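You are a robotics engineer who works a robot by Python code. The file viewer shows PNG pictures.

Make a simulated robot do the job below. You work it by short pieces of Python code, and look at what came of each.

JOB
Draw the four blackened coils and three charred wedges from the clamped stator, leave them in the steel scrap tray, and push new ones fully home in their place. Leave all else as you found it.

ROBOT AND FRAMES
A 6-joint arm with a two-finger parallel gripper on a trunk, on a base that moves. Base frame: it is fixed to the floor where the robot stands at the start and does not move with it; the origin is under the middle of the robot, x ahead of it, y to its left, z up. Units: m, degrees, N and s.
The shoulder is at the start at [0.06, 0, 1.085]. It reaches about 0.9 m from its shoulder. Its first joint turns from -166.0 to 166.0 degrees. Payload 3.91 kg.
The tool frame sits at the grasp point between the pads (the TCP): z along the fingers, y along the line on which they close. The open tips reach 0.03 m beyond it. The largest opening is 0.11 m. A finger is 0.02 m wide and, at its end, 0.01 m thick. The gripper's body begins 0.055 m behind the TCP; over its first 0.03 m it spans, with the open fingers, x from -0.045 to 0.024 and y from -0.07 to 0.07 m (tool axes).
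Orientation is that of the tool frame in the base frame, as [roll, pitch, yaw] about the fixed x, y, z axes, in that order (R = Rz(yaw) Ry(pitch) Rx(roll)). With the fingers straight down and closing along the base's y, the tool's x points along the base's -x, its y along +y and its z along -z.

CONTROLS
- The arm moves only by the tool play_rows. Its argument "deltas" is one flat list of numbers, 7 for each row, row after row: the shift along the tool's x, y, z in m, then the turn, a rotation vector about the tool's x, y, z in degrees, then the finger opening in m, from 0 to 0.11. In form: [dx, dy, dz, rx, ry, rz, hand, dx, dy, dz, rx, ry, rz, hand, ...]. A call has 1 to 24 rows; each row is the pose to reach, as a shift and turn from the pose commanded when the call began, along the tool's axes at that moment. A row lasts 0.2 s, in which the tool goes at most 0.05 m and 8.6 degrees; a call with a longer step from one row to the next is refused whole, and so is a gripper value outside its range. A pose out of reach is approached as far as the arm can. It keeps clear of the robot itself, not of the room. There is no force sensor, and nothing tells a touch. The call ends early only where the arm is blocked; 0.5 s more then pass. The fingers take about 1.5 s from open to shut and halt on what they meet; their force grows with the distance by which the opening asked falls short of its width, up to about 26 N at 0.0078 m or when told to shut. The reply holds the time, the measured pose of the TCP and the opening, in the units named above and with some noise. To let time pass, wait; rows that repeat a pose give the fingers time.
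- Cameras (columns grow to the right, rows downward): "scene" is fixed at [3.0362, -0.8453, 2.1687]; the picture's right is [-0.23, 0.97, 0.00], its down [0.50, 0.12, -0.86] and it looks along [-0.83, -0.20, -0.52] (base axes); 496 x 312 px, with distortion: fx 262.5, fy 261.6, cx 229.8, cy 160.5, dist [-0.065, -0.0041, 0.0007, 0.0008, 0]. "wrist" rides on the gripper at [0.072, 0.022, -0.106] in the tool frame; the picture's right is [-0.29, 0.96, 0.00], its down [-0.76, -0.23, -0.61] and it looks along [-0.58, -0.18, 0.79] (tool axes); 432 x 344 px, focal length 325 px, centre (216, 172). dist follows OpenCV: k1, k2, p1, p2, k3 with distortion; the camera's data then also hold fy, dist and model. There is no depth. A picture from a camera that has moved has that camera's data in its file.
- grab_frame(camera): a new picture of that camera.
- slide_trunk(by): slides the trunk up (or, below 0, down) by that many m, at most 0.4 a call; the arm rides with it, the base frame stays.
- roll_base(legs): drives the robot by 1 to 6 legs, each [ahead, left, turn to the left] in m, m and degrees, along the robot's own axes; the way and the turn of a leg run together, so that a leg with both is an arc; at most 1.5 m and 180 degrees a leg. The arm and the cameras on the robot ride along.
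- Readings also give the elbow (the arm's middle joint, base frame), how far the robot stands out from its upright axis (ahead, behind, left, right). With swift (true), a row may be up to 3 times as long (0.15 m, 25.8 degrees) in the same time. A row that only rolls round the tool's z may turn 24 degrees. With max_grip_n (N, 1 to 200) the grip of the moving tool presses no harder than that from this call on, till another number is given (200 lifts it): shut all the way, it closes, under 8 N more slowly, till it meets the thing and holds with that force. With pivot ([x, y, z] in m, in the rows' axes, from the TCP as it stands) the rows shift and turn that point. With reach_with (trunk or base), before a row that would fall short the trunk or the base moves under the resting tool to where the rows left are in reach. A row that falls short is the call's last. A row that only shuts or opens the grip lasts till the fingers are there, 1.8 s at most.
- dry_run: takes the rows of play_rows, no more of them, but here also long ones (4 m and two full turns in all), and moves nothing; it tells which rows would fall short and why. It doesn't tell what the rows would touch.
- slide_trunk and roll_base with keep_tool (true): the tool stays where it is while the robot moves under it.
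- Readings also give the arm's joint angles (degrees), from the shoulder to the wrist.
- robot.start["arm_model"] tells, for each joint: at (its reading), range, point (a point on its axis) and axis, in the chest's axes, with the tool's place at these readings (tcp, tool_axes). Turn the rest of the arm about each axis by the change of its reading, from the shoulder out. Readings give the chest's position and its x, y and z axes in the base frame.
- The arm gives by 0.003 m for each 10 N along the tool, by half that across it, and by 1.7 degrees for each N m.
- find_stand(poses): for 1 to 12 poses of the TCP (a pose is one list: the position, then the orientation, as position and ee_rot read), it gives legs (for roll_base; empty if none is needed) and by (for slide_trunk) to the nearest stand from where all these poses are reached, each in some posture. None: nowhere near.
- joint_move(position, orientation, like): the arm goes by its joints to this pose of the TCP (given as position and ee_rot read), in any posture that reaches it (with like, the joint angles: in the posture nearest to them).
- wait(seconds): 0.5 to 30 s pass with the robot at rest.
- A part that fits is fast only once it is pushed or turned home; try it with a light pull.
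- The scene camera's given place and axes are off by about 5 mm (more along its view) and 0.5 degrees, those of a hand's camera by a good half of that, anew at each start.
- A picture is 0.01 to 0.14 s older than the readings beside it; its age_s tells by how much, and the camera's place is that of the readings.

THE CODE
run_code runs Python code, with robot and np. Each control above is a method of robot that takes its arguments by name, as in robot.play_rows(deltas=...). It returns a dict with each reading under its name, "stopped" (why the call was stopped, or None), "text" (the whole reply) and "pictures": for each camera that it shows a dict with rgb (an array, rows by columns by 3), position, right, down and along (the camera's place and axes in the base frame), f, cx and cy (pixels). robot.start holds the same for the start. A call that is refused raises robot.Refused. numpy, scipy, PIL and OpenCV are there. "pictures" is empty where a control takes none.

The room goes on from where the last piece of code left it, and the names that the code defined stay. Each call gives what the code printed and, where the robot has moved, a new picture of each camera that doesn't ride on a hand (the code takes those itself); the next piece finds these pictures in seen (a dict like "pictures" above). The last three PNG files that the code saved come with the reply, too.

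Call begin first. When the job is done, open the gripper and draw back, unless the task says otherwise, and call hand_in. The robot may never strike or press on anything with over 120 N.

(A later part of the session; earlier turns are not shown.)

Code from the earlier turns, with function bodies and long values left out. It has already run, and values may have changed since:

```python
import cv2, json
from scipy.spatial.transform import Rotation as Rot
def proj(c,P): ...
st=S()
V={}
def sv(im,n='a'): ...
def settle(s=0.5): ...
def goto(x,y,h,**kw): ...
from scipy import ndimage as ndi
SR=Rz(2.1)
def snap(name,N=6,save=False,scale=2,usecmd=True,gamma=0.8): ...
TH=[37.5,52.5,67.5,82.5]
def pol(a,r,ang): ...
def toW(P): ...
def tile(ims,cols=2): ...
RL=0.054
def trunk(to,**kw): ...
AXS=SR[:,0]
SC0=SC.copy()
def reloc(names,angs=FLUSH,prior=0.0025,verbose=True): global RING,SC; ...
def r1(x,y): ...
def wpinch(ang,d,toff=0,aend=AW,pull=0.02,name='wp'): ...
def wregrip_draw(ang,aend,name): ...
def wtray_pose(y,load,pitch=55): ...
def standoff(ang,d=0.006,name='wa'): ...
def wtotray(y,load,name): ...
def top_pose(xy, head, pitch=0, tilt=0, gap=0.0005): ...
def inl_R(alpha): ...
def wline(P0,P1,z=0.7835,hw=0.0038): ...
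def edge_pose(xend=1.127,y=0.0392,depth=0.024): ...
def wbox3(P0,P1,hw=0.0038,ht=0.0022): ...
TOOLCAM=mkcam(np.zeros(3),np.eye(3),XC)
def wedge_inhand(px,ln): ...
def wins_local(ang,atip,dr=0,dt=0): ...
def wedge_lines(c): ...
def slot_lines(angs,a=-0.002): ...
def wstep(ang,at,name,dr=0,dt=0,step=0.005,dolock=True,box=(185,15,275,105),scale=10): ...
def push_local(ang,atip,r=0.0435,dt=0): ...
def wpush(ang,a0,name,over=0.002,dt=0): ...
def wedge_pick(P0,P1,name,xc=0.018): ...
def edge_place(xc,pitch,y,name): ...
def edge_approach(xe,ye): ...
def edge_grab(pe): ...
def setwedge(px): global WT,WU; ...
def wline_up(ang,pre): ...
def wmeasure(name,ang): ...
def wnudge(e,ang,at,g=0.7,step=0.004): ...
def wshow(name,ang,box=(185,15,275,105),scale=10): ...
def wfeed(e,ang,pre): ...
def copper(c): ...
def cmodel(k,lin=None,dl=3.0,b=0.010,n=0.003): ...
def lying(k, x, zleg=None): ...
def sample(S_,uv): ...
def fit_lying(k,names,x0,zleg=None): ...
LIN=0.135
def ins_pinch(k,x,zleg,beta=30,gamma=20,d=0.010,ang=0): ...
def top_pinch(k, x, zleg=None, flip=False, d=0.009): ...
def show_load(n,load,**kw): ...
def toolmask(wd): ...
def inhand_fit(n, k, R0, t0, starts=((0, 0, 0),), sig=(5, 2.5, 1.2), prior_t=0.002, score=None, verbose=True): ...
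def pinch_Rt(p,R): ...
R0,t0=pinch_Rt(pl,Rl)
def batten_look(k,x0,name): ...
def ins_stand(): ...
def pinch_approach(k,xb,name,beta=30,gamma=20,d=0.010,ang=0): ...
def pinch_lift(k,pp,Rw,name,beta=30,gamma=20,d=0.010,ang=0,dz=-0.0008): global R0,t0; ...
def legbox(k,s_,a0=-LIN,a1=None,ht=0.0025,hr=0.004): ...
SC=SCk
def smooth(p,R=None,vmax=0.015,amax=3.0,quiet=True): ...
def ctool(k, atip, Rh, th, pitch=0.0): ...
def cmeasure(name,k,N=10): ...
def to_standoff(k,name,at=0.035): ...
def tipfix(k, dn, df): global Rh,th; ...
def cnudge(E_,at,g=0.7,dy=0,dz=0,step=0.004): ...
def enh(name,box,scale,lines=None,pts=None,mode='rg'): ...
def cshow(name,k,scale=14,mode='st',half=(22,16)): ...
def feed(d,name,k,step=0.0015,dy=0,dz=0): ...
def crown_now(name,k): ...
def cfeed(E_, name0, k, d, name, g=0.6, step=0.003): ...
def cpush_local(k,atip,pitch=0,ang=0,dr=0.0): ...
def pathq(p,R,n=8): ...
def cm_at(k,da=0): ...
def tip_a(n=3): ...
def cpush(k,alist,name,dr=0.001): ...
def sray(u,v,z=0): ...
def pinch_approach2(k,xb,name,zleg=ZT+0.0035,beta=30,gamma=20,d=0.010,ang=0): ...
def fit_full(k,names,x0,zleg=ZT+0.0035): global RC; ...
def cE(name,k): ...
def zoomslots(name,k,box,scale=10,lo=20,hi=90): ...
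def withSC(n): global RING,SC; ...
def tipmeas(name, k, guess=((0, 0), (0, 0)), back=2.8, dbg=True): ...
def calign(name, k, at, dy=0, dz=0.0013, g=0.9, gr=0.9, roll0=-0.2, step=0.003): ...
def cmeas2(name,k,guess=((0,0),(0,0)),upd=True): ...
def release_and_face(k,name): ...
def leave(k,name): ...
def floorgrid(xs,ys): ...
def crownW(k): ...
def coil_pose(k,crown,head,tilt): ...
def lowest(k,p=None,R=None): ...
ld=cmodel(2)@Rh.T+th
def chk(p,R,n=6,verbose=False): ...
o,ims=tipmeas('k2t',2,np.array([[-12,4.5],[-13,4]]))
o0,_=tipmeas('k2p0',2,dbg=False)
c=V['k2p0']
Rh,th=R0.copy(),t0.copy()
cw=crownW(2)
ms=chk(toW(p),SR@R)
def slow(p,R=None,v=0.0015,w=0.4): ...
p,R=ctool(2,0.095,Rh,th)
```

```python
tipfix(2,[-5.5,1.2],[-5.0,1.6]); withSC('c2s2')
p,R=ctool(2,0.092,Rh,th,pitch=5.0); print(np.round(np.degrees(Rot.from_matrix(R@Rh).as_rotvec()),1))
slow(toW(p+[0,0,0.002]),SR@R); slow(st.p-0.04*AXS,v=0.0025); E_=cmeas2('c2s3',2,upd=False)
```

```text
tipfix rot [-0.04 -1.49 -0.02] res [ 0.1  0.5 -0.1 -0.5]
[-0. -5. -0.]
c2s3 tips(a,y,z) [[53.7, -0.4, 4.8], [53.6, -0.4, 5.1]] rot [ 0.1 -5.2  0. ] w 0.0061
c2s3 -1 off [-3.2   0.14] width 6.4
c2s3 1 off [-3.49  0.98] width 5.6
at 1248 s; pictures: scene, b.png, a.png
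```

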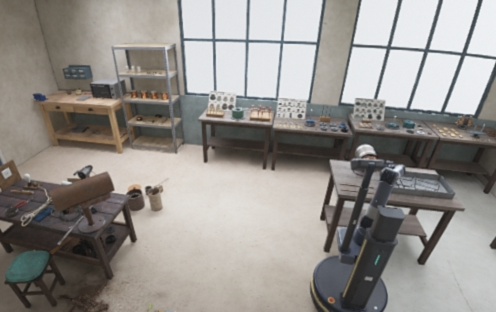

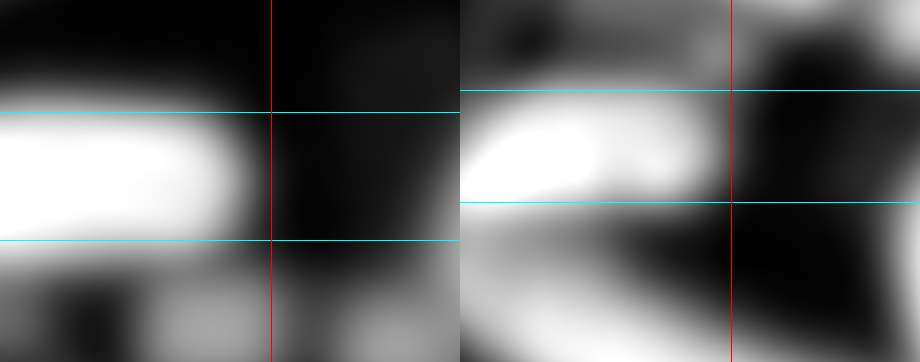

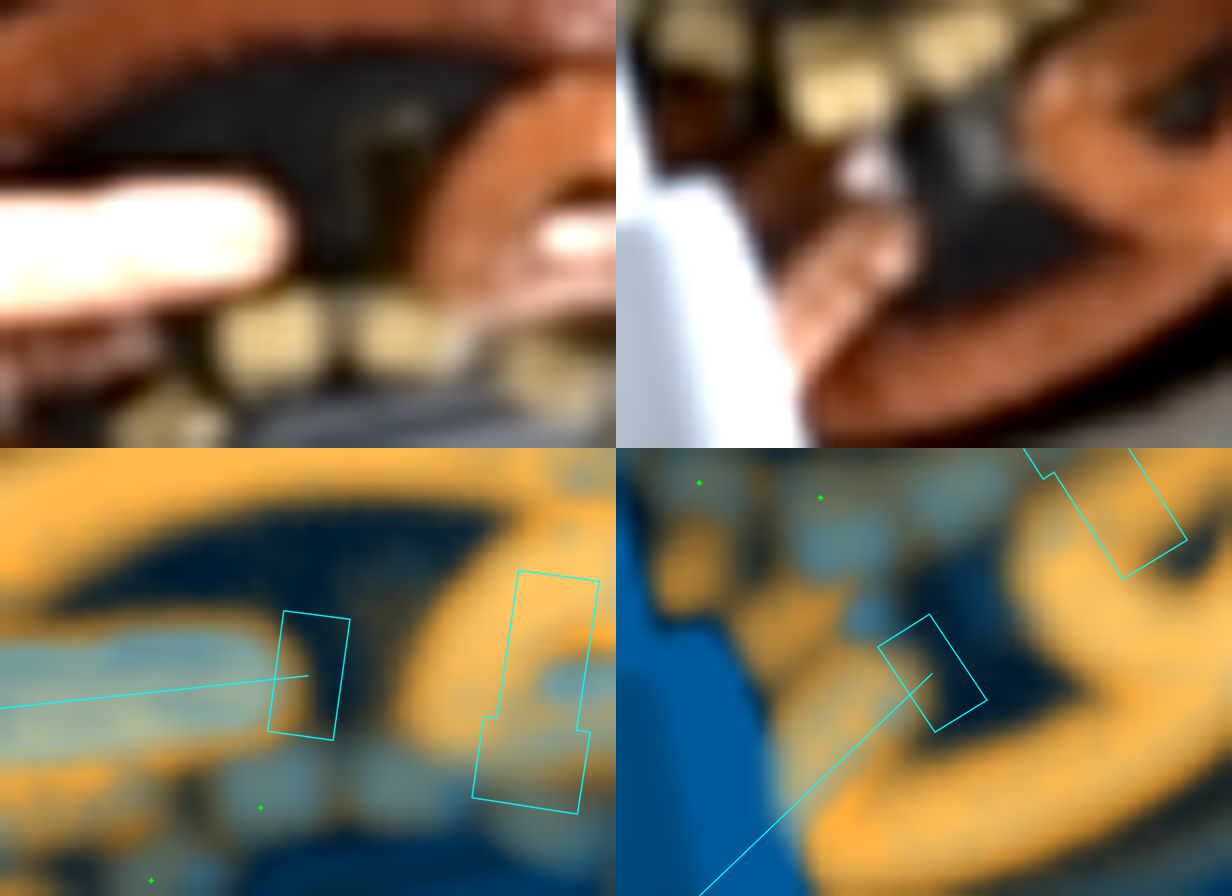

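```python
o,ims=tipmeas('c2s3',2,np.array([[-4.5,0.3],[-4.3,1.5]])); tipfix(2,*o); print(np.round(cE('c2s3',2)*1e3,1).tolist())
E=cE('c2s3',2).mean(0); slow(st.p+SR@np.array([0.036-E[0],-E[1],0.002-E[2]]),v=0.0015); E_=cmeas2('c2s4',2,guess=((-0.5,-0.5),(-0.5,0.5)),upd=False)
```

```text
c2s3 -1 off [-4.68  0.52] width 7.8
c2s3 1 off [-4.05  1.33] width 5.9
tipfix rot [-0.   -1.23  0.06] res [ 0.2  0.6 -0.1 -0.7]
[[55.2, -0.7, 0.5], [55.1, -0.7, 0.8]]
c2s4 tips(a,y,z) [[33.6, 0.3, -0.1], [33.6, 0.3, 0.1]] rot [ 0.1 -6.3 -0. ] w 0.0061
c2s4 -1 off [-2.59 -0.29] width 7.0
c2s4 1 off [-1.35  1.63] width 5.8
at 1251 s; pictures: scene, b.png, a.png
```

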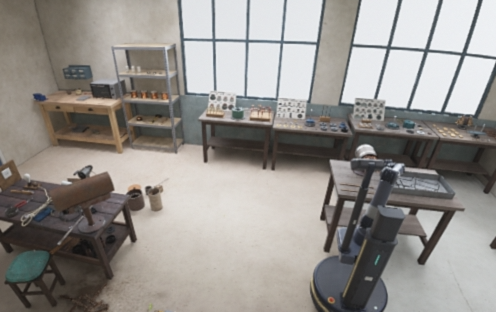

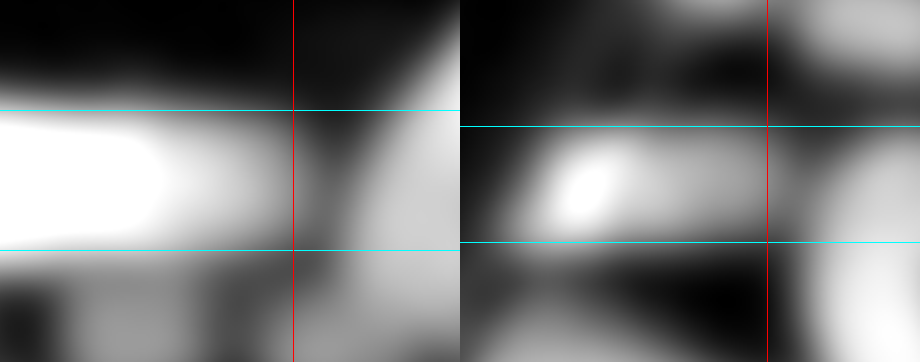

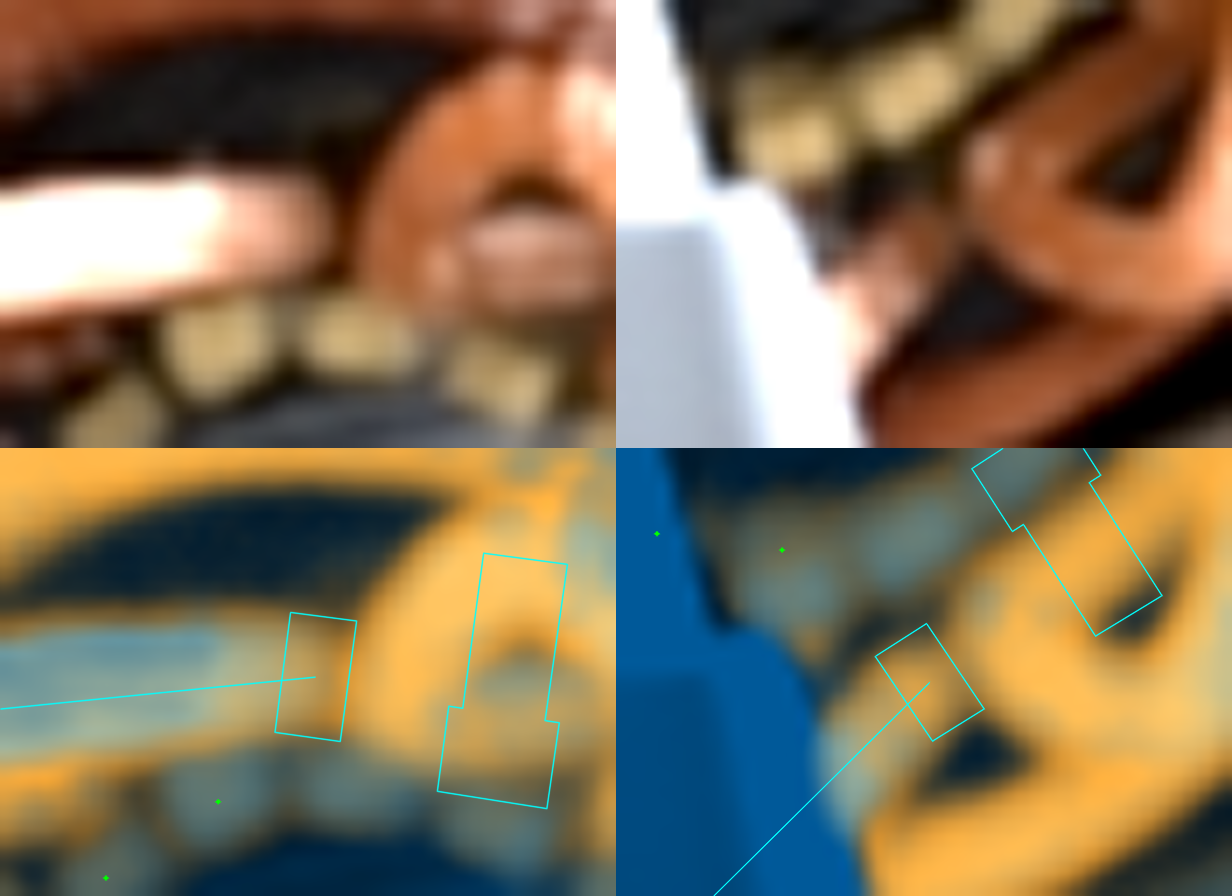

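```python
def now(): return st.last['t']
print(st.last.keys())
V['c2s4']['t']=now()
settle(2.0); snap('c2s5',N=10); V['c2s5']['t']=now(); print(V['c2s4']['t'],now())
o4,i4=tipmeas('c2s4',2,np.array(((-2.5,-0.3),(-1.5,1.5)))); o5,i5=tipmeas('c2s5',2,np.array(((-3.5,-0.2),(-2.5,1.7))))
sv(tile(i4+i5,2),'b'); sv(cshow('c2s5',2),'a')
```

```text
dict_keys(['stopped', 'text', 't', 'position', 'ee_rot', 'width', 'joint angles', 'elbow', 'trunk travel left (down, up)', 'robot x, y, heading', 'stands out', 'chest position', 'chest axes', 'pictures'])
1251.3 1253.3
c2s4 -1 off [-2.51 -0.35] width 7.1
c2s4 1 off [-1.32  1.68] width 5.7
c2s5 -1 off [-3.01 -0.3 ] width 7.1
c2s5 1 off [-1.72  1.77] width 6.4
at 1253 s; pictures: scene, b.png, a.png
```

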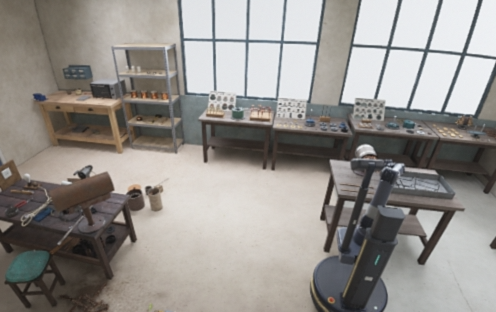

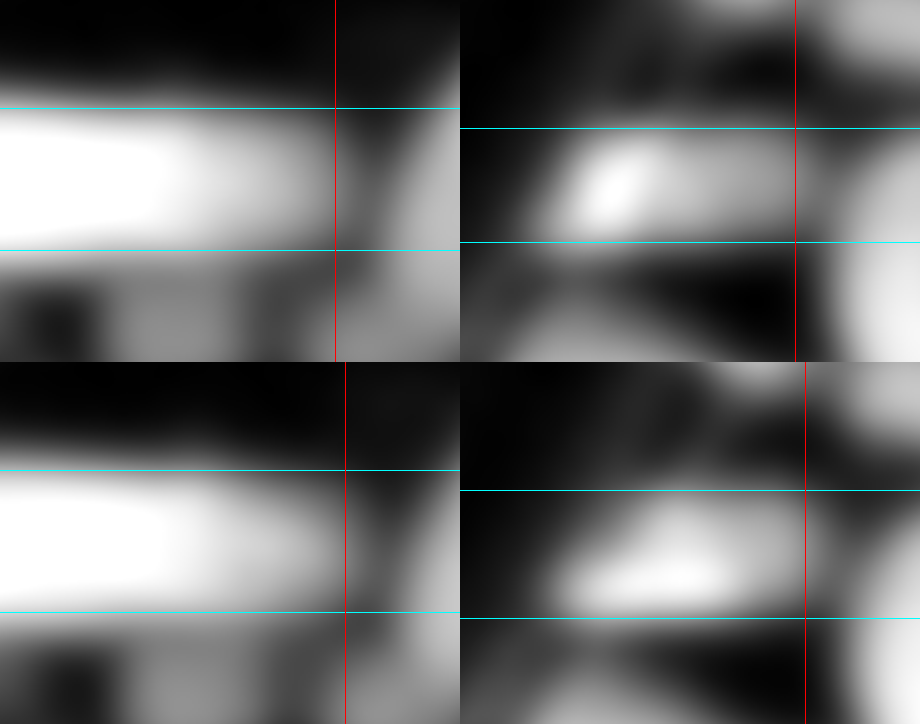

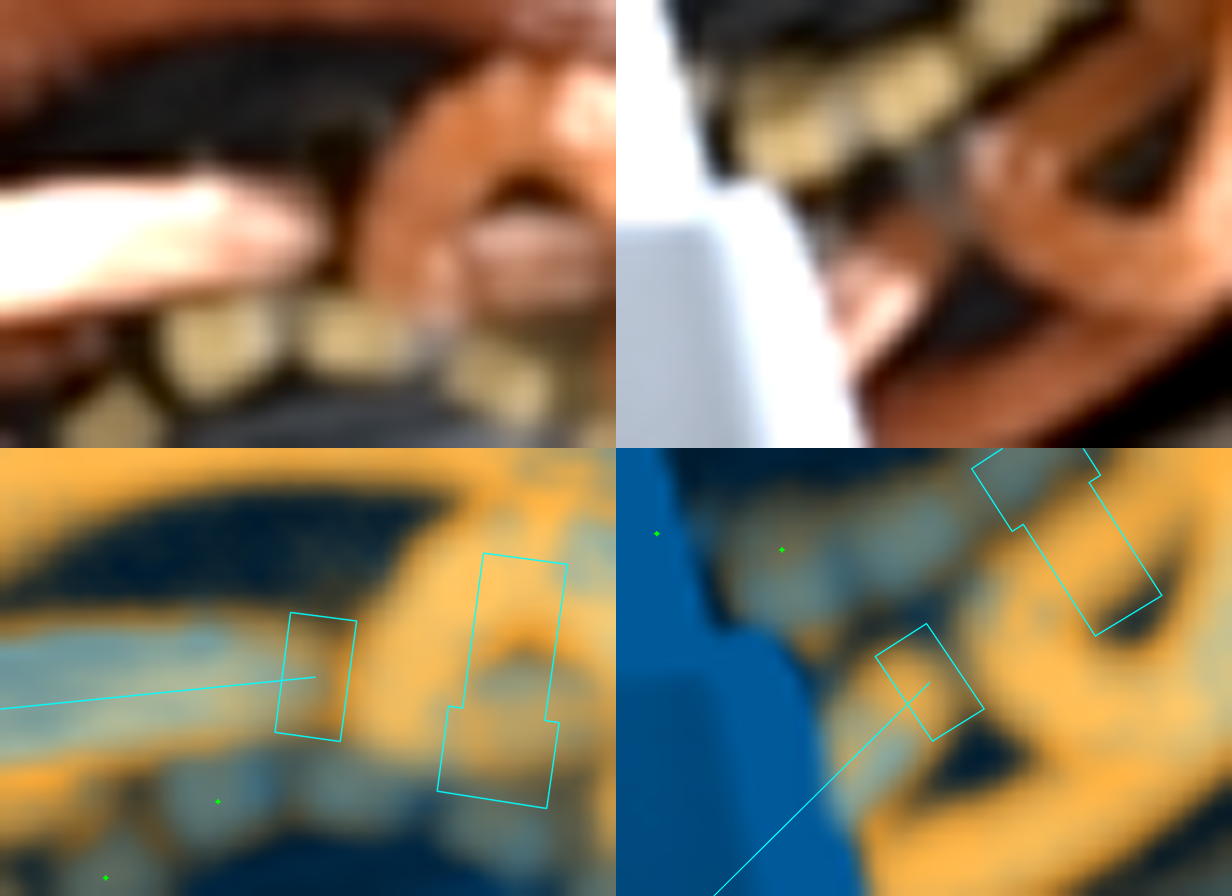

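```python
def calign2(name,k,at,dy=0,dz=0.0013,pitch=0,g=0.9,gr=0.9,roll0=-0.2,v=0.003,w=0.4):
    c=V[name]; E=cE(name,k); m=E.mean(0); rv=Rot.from_matrix(SR.T@c['R']@Rh).as_rotvec()-np.radians([roll0,-pitch,0])
    dR=SR@Rot.from_rotvec(-gr*rv).as_matrix()@SR.T; gw=st.p+st.R@(Rh@np.array([-LIN,0,RL*np.cos(np.radians(TH[k]))])+th)
    p=gw+dR@(st.p-gw)+SR@np.array([at-m[0],-g*(m[1]-dy),-g*(m[2]-dz)]); slow(p,dR@st.R,v,w)
tipfix(2,[-2.8,-0.3],[-2.0,1.8]); reloc(['c2s5']); print(np.round(cE('c2s5',2)*1e3,1).tolist(),np.round(np.degrees(Rot.from_matrix(SR.T@V['c2s5']['R']@Rh).as_rotvec()),2))
tipfix(2,[-1.1,0.25],[-1.1,0.25])
calign2('c2s5',2,0.007,dz=0.0017,pitch=5.5,roll0=0.0); E_=cmeasure('c2s6',2)
calign2('c2s6',2,0.004,dz=0.0017,gr=0,g=0.7,v=0.002); 
slow(st.p-0.0075*AXS,v=0.0025); r=settle(); print('dev',np.round(SR.T@(np.array(r['position'])-st.p)*1e3,1)); E_=cmeasure('c2s7',2)
sv(cshow('c2s6',2),'a'); sv(cshow('c2s7',2),'b')
```

```text
tipfix rot [ 0.02 -0.69 -0.01] res [ 0.3  1.1 -0.3 -1.3]
reloc n 7 shift mm [-0.1  1.3 -0.7] rms 0.5577817171918371
[[33.6, 0.1, -2.9], [33.7, 0.1, -2.6]] [ 0.14 -7.   -0.01]
tipfix rot [-0.05 -0.32 -0.  ] res [ 0.  0. -0. -0.]
c2s6 tips(a,y,z) [[8.2, 0.7, 0.6], [8.1, 0.7, 0.6]] rot [ 0.  -5.9  0.1] w 0.0061
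dev [-1.7 -0.4 -0.4]
c2s7 tips(a,y,z) [[-5.7, 0.4, 2.0], [-5.8, 0.4, 1.9]] rot [-0.1 -5.9  0.1] w 0.0061
at 1259 s; pictures: scene, a.png, b.png
```

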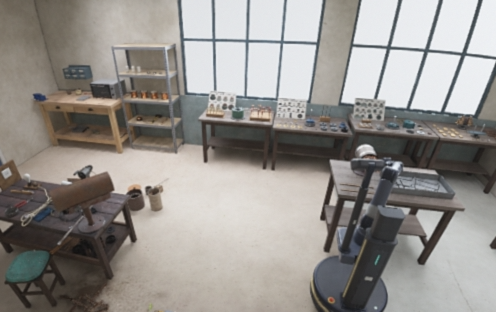

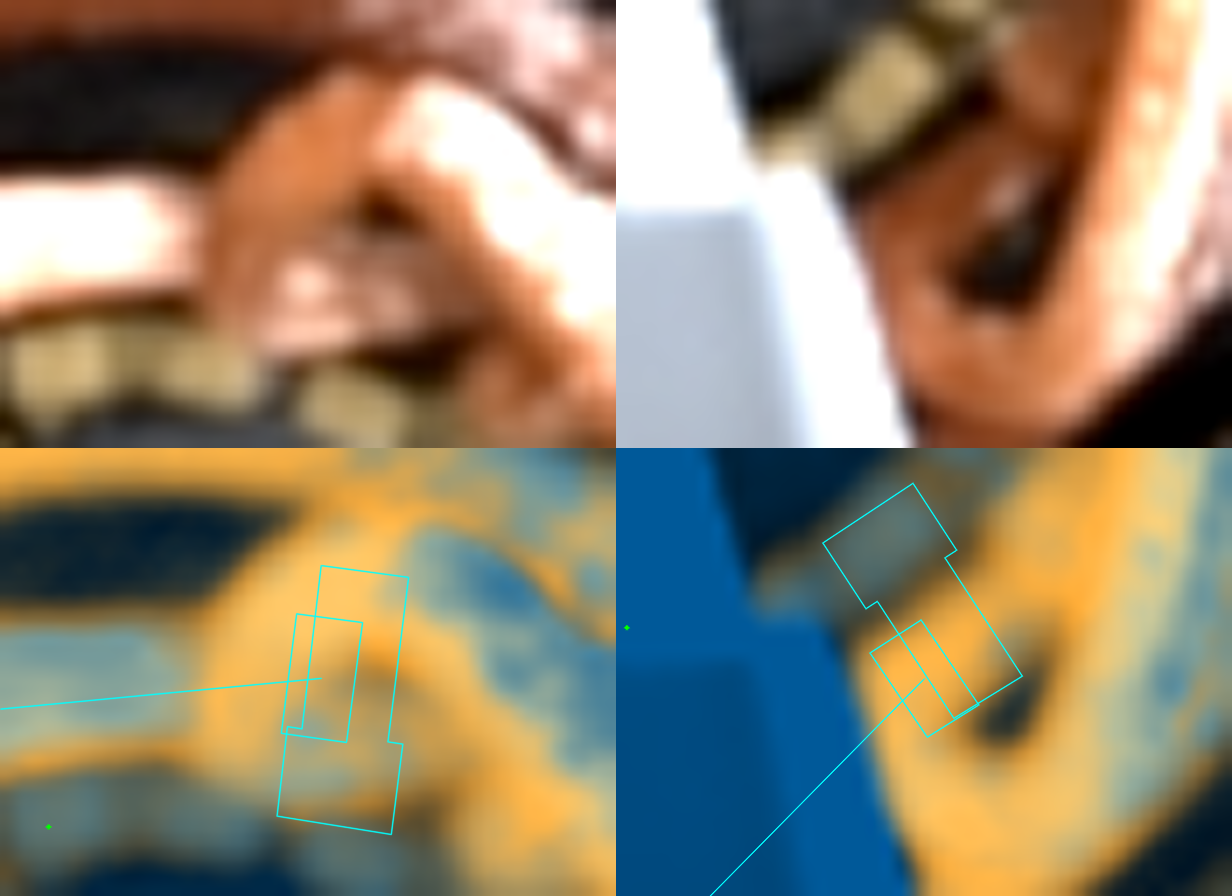

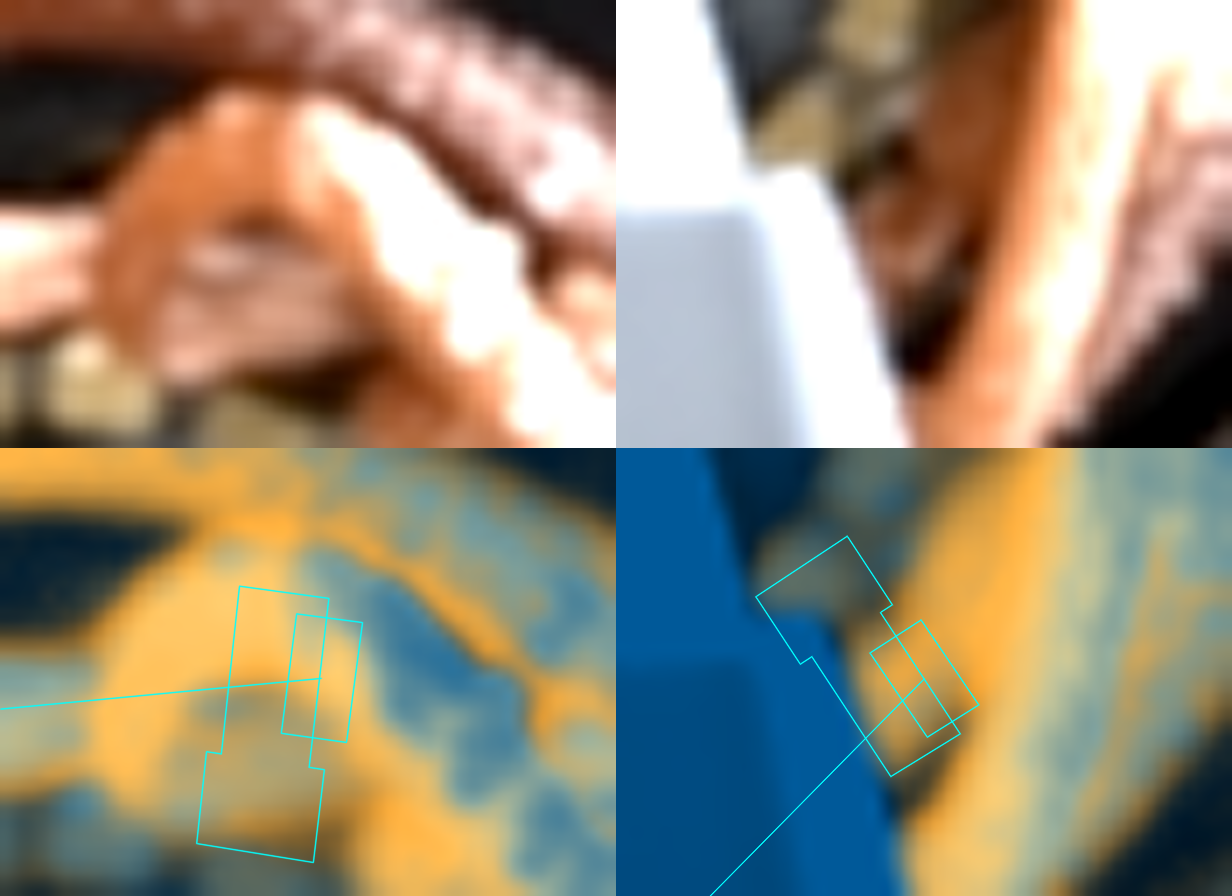

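```python
ld=cmodel(2)@Rh.T+th
sv(tile([show_load(n,ld,box=(100,0,330,190),scale=4) for n in ('c2s6','c2s7')]),'a')
def legline(name,k,s_,arange=(-0.09,0.03),n=12):
    c=V[name]; a=c['f32']; S_=a.mean(2)*0.5+ (a[...,0]-a[...,2]); out=[]
    for x in np.linspace(*arange,n):
        P=np.array([pol(x,RL,s_*TH[k]),pol(x+0.01,RL,s_*TH[k])])@Rh.T+th; uv=proj(TOOLCAM,P); e=uv[0]-uv[1]; e/=np.linalg.norm(e); nn=np.array([-e[1],e[0]])
        ns=np.arange(-12,12.01,0.1); G=uv[0]+np.arange(-2,2.1,1)[None,:,None]*e+ns[:,None,None]*nn; I=ndi.map_coordinates(S_,[G[...,1],G[...,0]],order=3).mean(1); gr=np.gradient(ndi.gaussian_filter1d(I,4))
        out.append((ns[np.argmax(gr[:120])],ns[120+np.argmin(gr[120:])]))
    return np.array(out)
for n in ('c2s5','c2s6','c2s7'): print(n,np.round(legline(n,2,-1).mean(1),1))
A=np.stack([V['c2s6']['rgb'][...,0],V['c2s7']['rgb'][...,0],V['c2s7']['rgb'][...,0]],2)[0:110,105:250]; sv(cv2.resize(A,None,fx=8,fy=8,interpolation=cv2.INTER_CUBIC),'b')
```

```text
c2s5 [-1.  -1.1 -0.9 -0.8 -1.   1.9 -0.4 -0.2 -0.5 -0.  -2.5  1.9]
c2s6 [-1.1 -1.1 -0.7 -0.8 -0.9 -0.6 -0.5 -0.5 -0.2  0.6  0.4  2. ]
c2s7 [ 4.1  0.6  0.5  0.7  0.8  0.6  0.8  0.6  0.7  1.5 -0.9  2.9]
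at 1259 s; pictures: a.png, b.png
```

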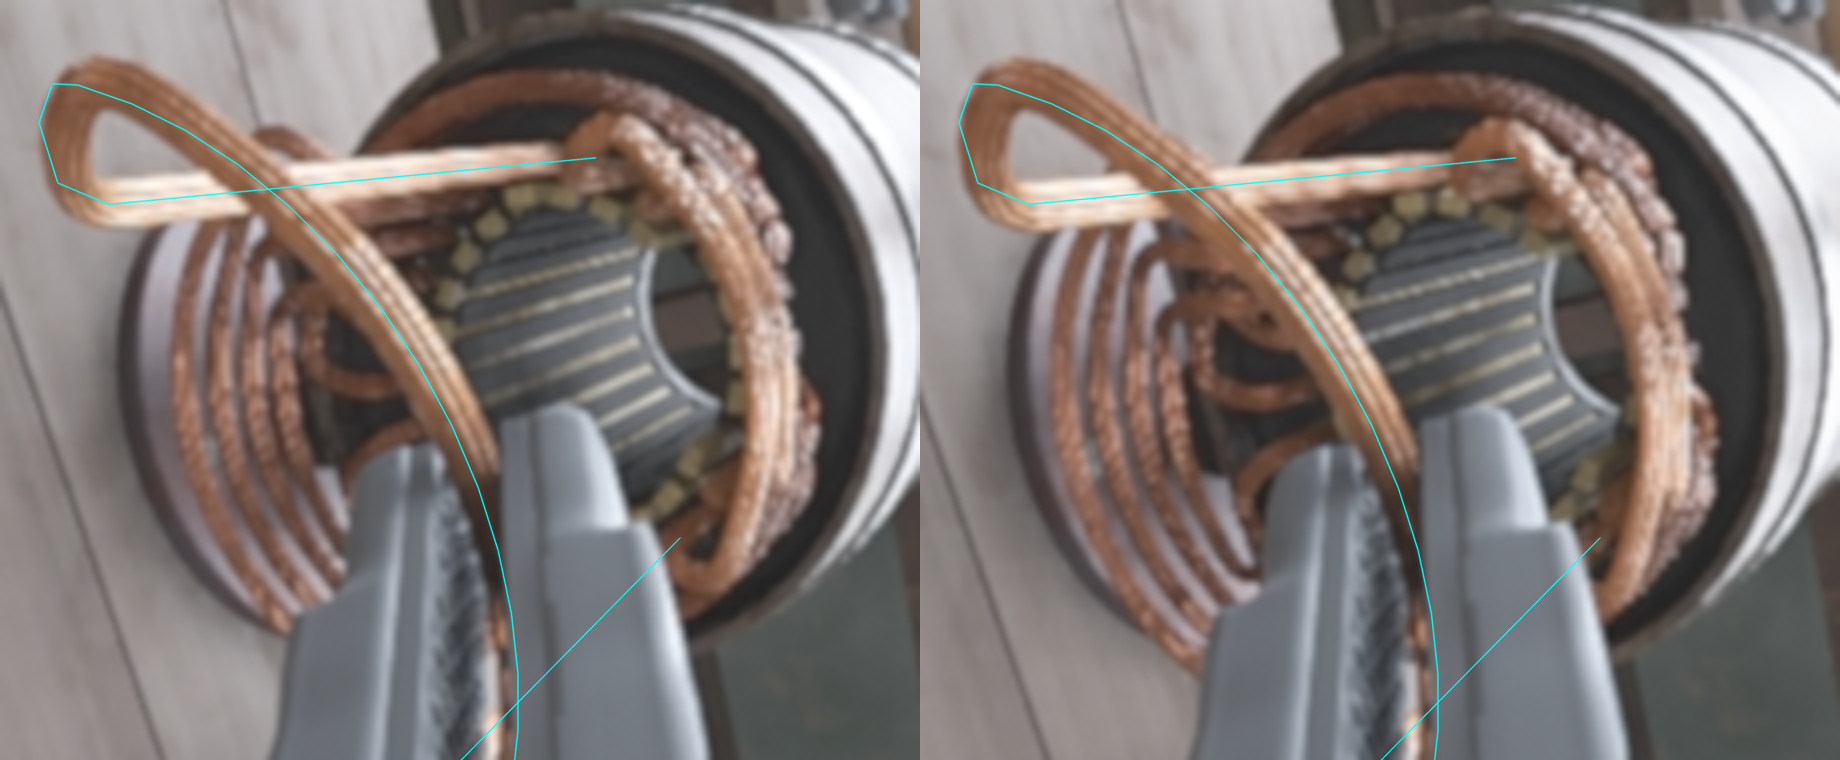

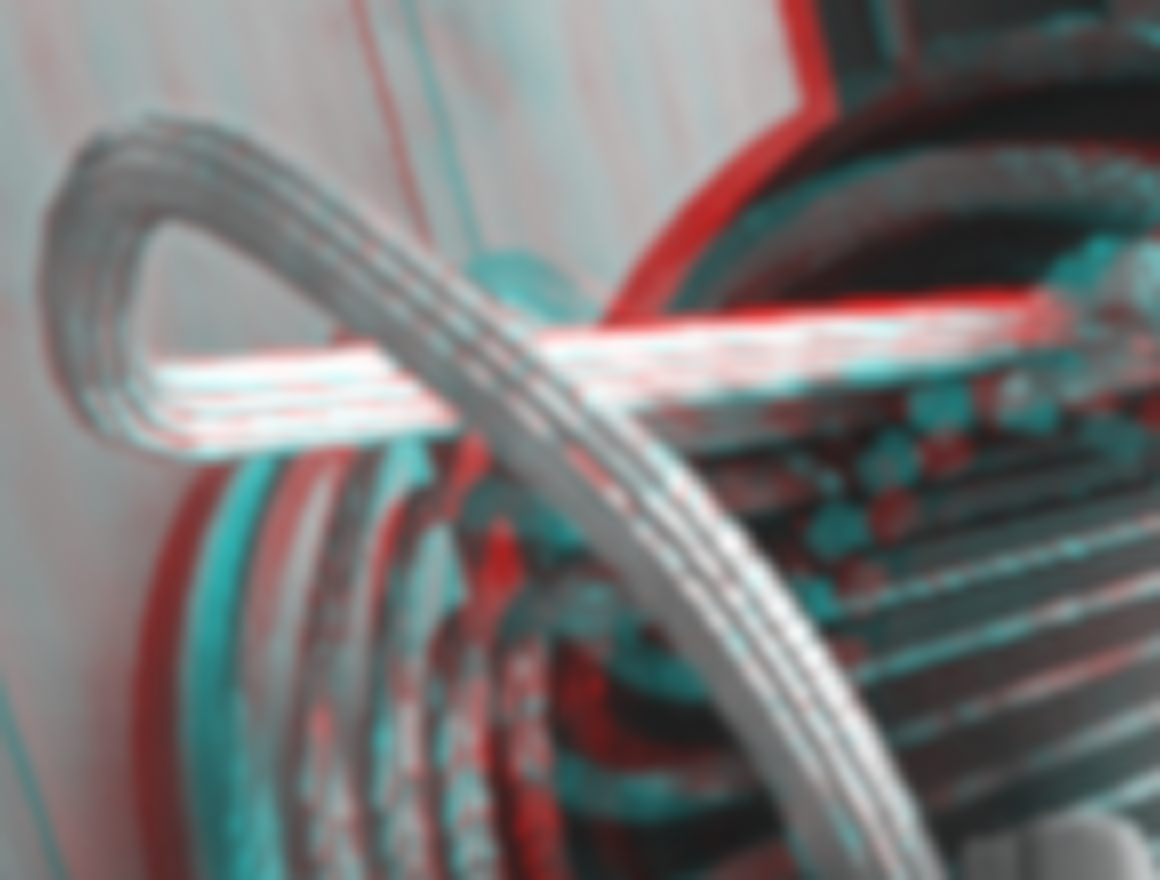

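```python
E_=feed(0.004,'c2s8',2,dz=-0.0008)
print(np.round(legline('c2s8',2,-1).mean(1),1))
def ana(n1,n2,box=(105,0,300,150),scale=7):
    A=np.stack([V[n1]['rgb'][...,0],V[n2]['rgb'][...,0],V[n2]['rgb'][...,0]],2)[box[1]:box[3],box[0]:box[2]]; return cv2.resize(A,None,fx=scale,fy=scale,interpolation=cv2.INTER_CUBIC)
sv(ana('c2s7','c2s8'),'b')
for n in ('c2s5','c2s6','c2s7','c2s8'): print(n,np.round(SR.T@((V[n]['tp']+V[n]['kp'])/2-SC0)*1e3,1),np.round(SR.T@(V[n]['cp']-SC0)*1e3,1))
```

```text
dev mm [-1.4  0.9 -1. ] w 0.0061
c2s8 tips(a,y,z) [[-9.7, 0.1, 0.6], [-9.8, 0.1, 0.5]] rot [-0.  -5.8  0.1] w 0.0061
[ 3.8  0.   0.1 -0.   0.5  0.4  0.5  0.6  0.5  2.5 -0.8  2.9]
c2s5 [248.8   7.8  99.2] [249.3   8.   97.7]
c2s6 [224.9   7.5  97. ] [224.5   8.1  96.5]
c2s7 [211.1   6.8  97.3] [212.9   7.7  97.2]
c2s8 [207.6   7.7  96.1] [208.9   7.7  96.4]
at 1262 s; pictures: scene, b.png
```

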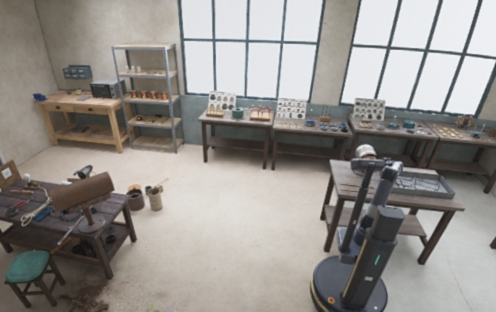

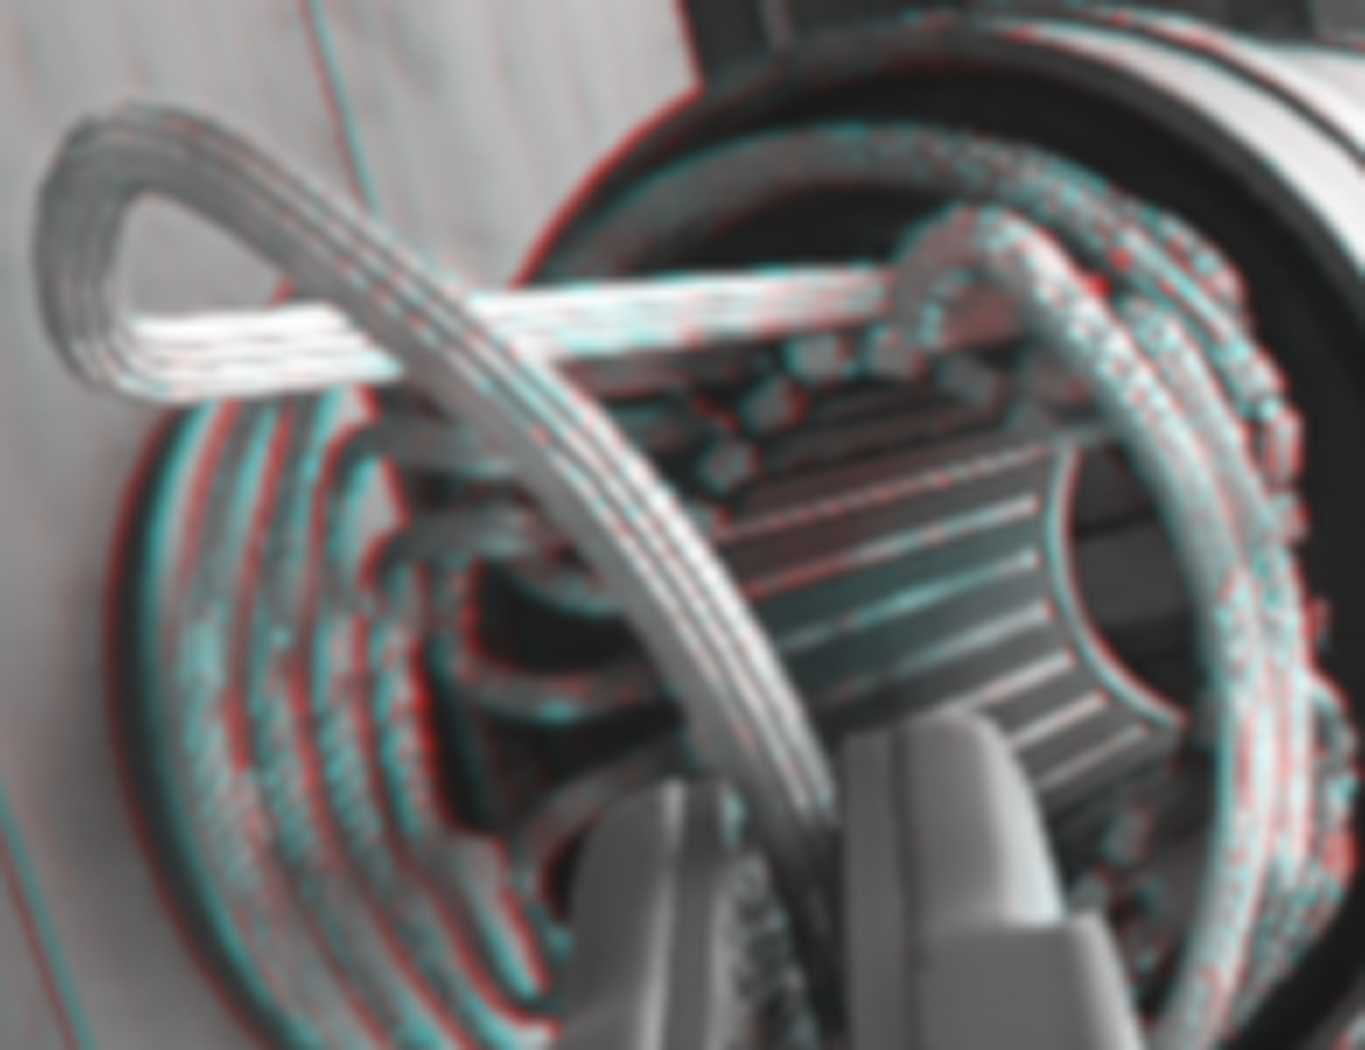

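```python
calign2('c2s8',2,-0.012,dz=0.0003,dy=0,pitch=3.0,roll0=0,gr=1,g=0.5); E_=cmeasure('c2s9',2); print(np.round(crown_now('c2s9',2)*1e3,1))
calign2('c2s9',2,-0.018,dz=0.0003,dy=0,pitch=0.3,roll0=0,gr=1,g=0.5); E_=cmeasure('c2s10',2); print(np.round(crown_now('c2s10',2)*1e3,1))
E_=feed(0.010,'c2s11',2,step=0.002); print(np.round(crown_now('c2s11',2)*1e3,1))
sv(ana('c2s8','c2s11'),'b')
```

```text
c2s9 tips(a,y,z) [[-10.0, 0.1, 2.5], [-9.9, 0.1, 2.6]] rot [ 0.  -2.9 -0.1] w 0.0061
[193.3  -0.2  13. ]
c2s10 tips(a,y,z) [[-17.5, 0.7, 0.3], [-17.3, 0.7, -0.0]] rot [-0.2 -0.4 -0.1] w 0.0061
[188.2   0.5   1.6]
dev mm [-0.6 -1.   1.2] w 0.0061
c2s11 tips(a,y,z) [[-28.7, 0.2, 0.6], [-28.6, 0.2, 0.2]] rot [-0.2 -0.3 -0.1] w 0.0061
[177.1   0.1   1.6]
at 1270 s; pictures: scene, b.png
```

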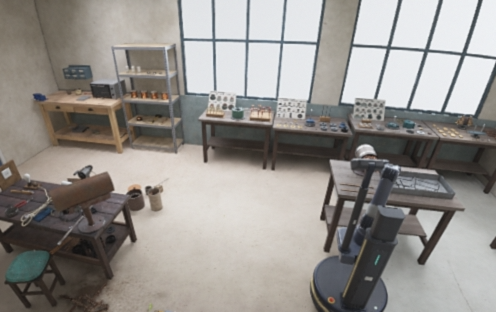

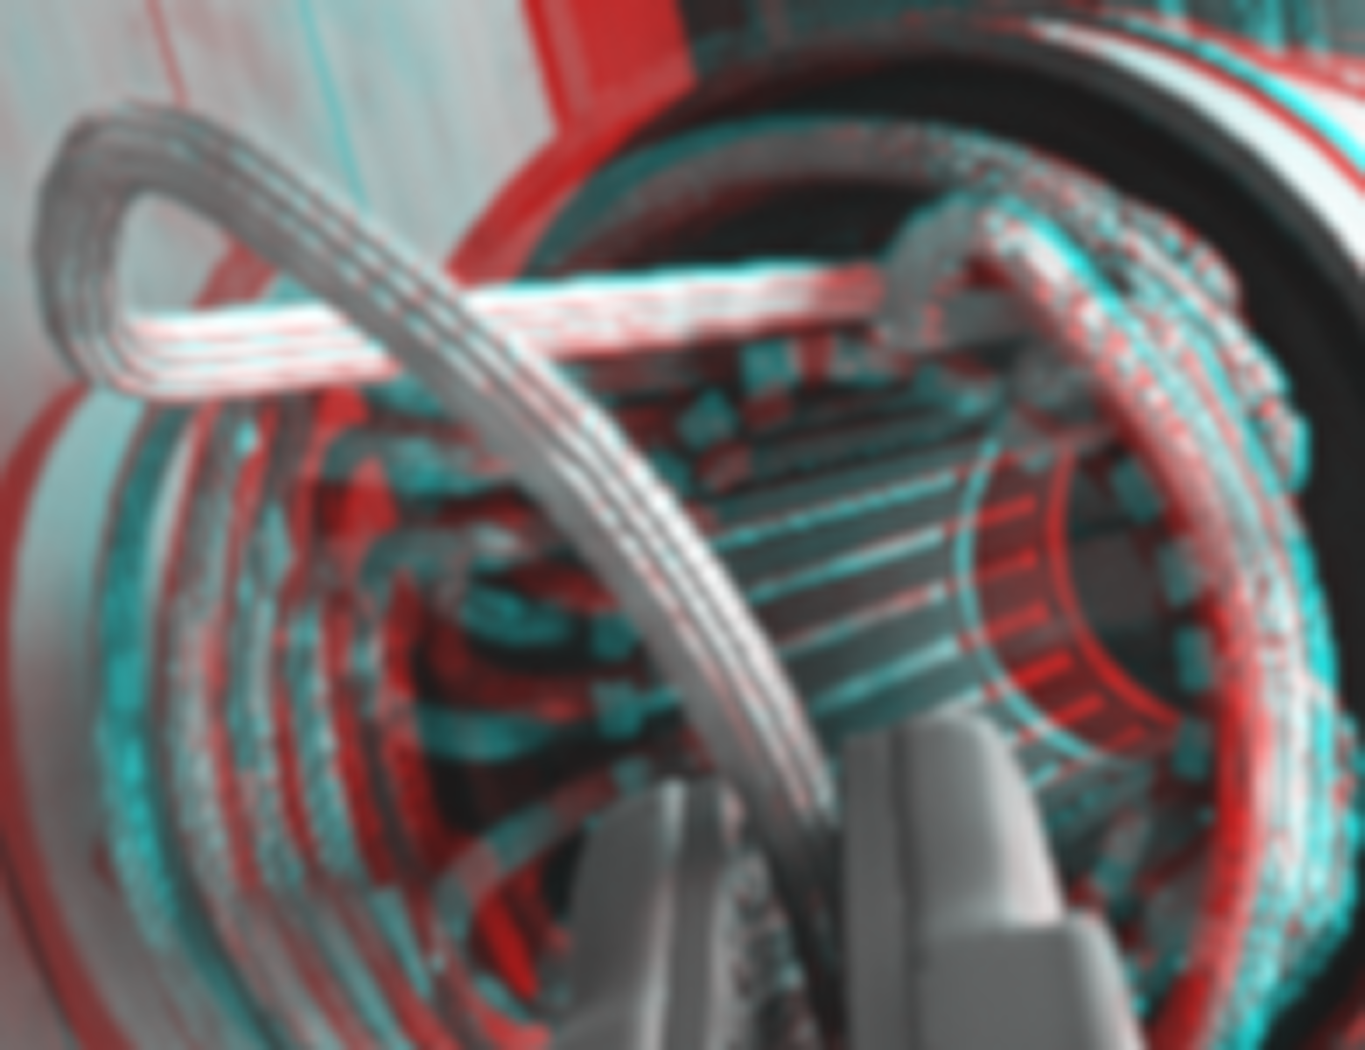

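```python
E_=cfeed(E_,'c2s11',2,0.028,'c2s12',g=0.3); assert E_[:,0].mean()<-0.052
E_=cfeed(E_,'c2s12',2,0.030,'c2s13',g=0.3); assert E_[:,0].mean()<-0.080
E_=cfeed(E_,'c2s13',2,crown_now('c2s13',2)[0]-0.093,'c2s14',g=0.3)
release_and_face(2,'p2')
```

```text
dev mm [ 0.1 -0.5  1.4]
c2s12 tips(a,y,z) [[-55.5, 0.3, 0.9], [-55.3, 0.3, 0.6]] rot [-0.2 -0.3 -0.1] w 0.0061
crown [150.4   0.2   1.8]
dev mm [-1.8  1.5 -0. ]
c2s13 tips(a,y,z) [[-85.5, 0.5, 0.8], [-85.9, 0.4, 1.2]] rot [0.2 0.  0.2] w 0.0061
crown [120.3   1.1   0.9]
dev mm [-1.  -1.   0.6]
c2s14 tips(a,y,z) [[-113.8, -0.7, -1.1], [-114.2, -0.7, -0.6]] rot [ 0.3 -0.   0.2] w 0.0061
crown [92.  -0.  -0.7]
reloc n 6 shift mm [-1.  -0.3 -2.1] rms 0.7221075855097104
at 1291 s; pictures: scene, a.png
```

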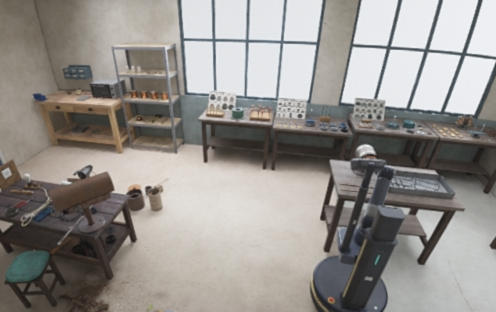

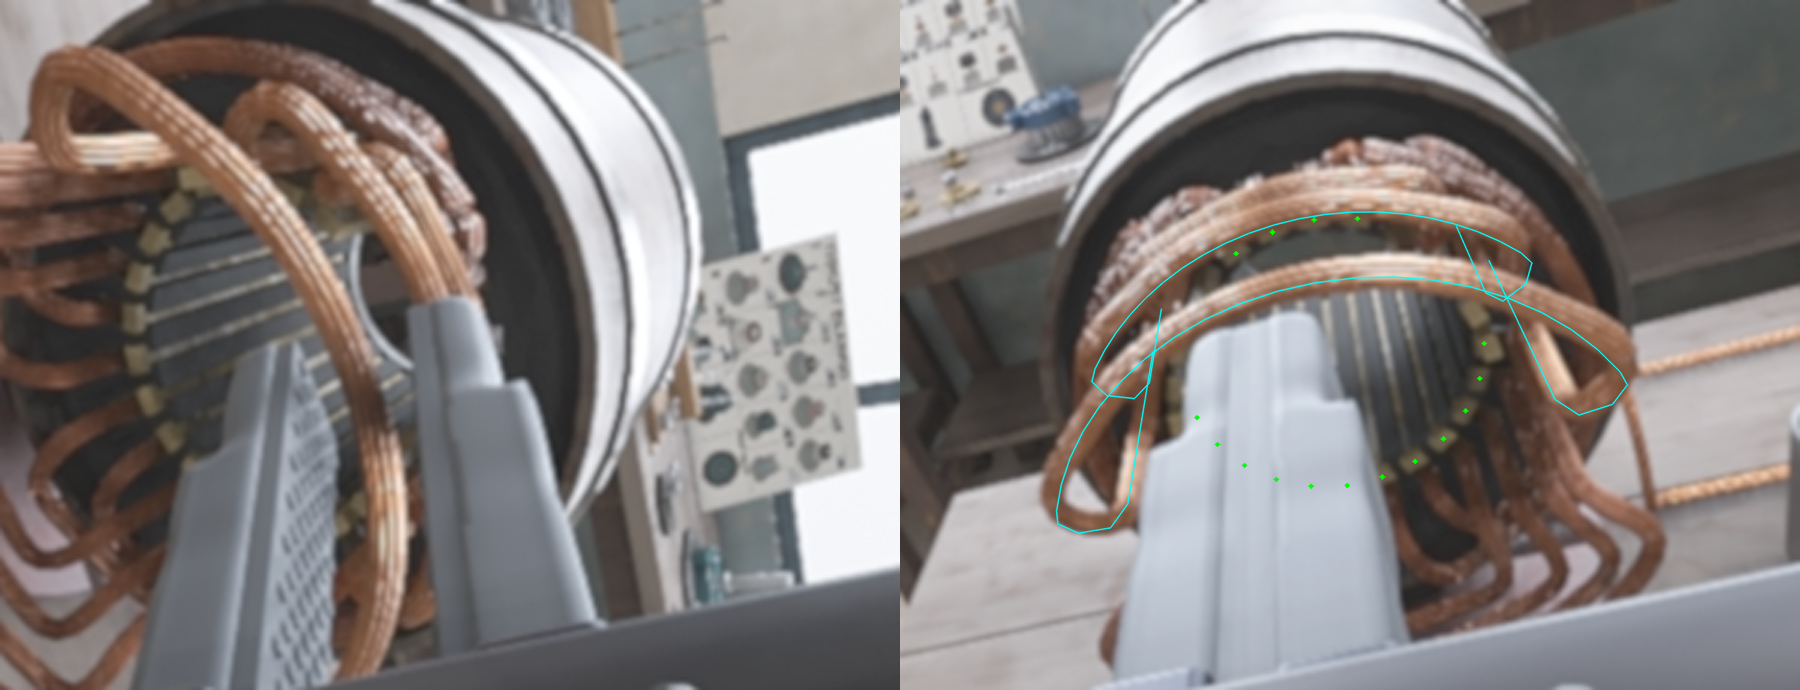

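```python
cpush(2,[0.101,0.085,0.079,0.075,0.072,0.069],'p2_')
```

```text
cmd 101.0 meas [100.7   0.7  68.9] dev -0.3
cmd 85.0 meas [85.4  1.  69.6] dev 0.4
cmd 79.0 meas [79.   1.6 69.1] dev 0.0
cmd 75.0 meas [75.5  0.3 70.8] dev 0.5
cmd 72.0 meas [75.9  0.5 70.3] dev 3.9
cmd 69.0 meas [75.8  0.3 70.2] dev 6.8
at 1304 s; pictures: scene, a.png
```

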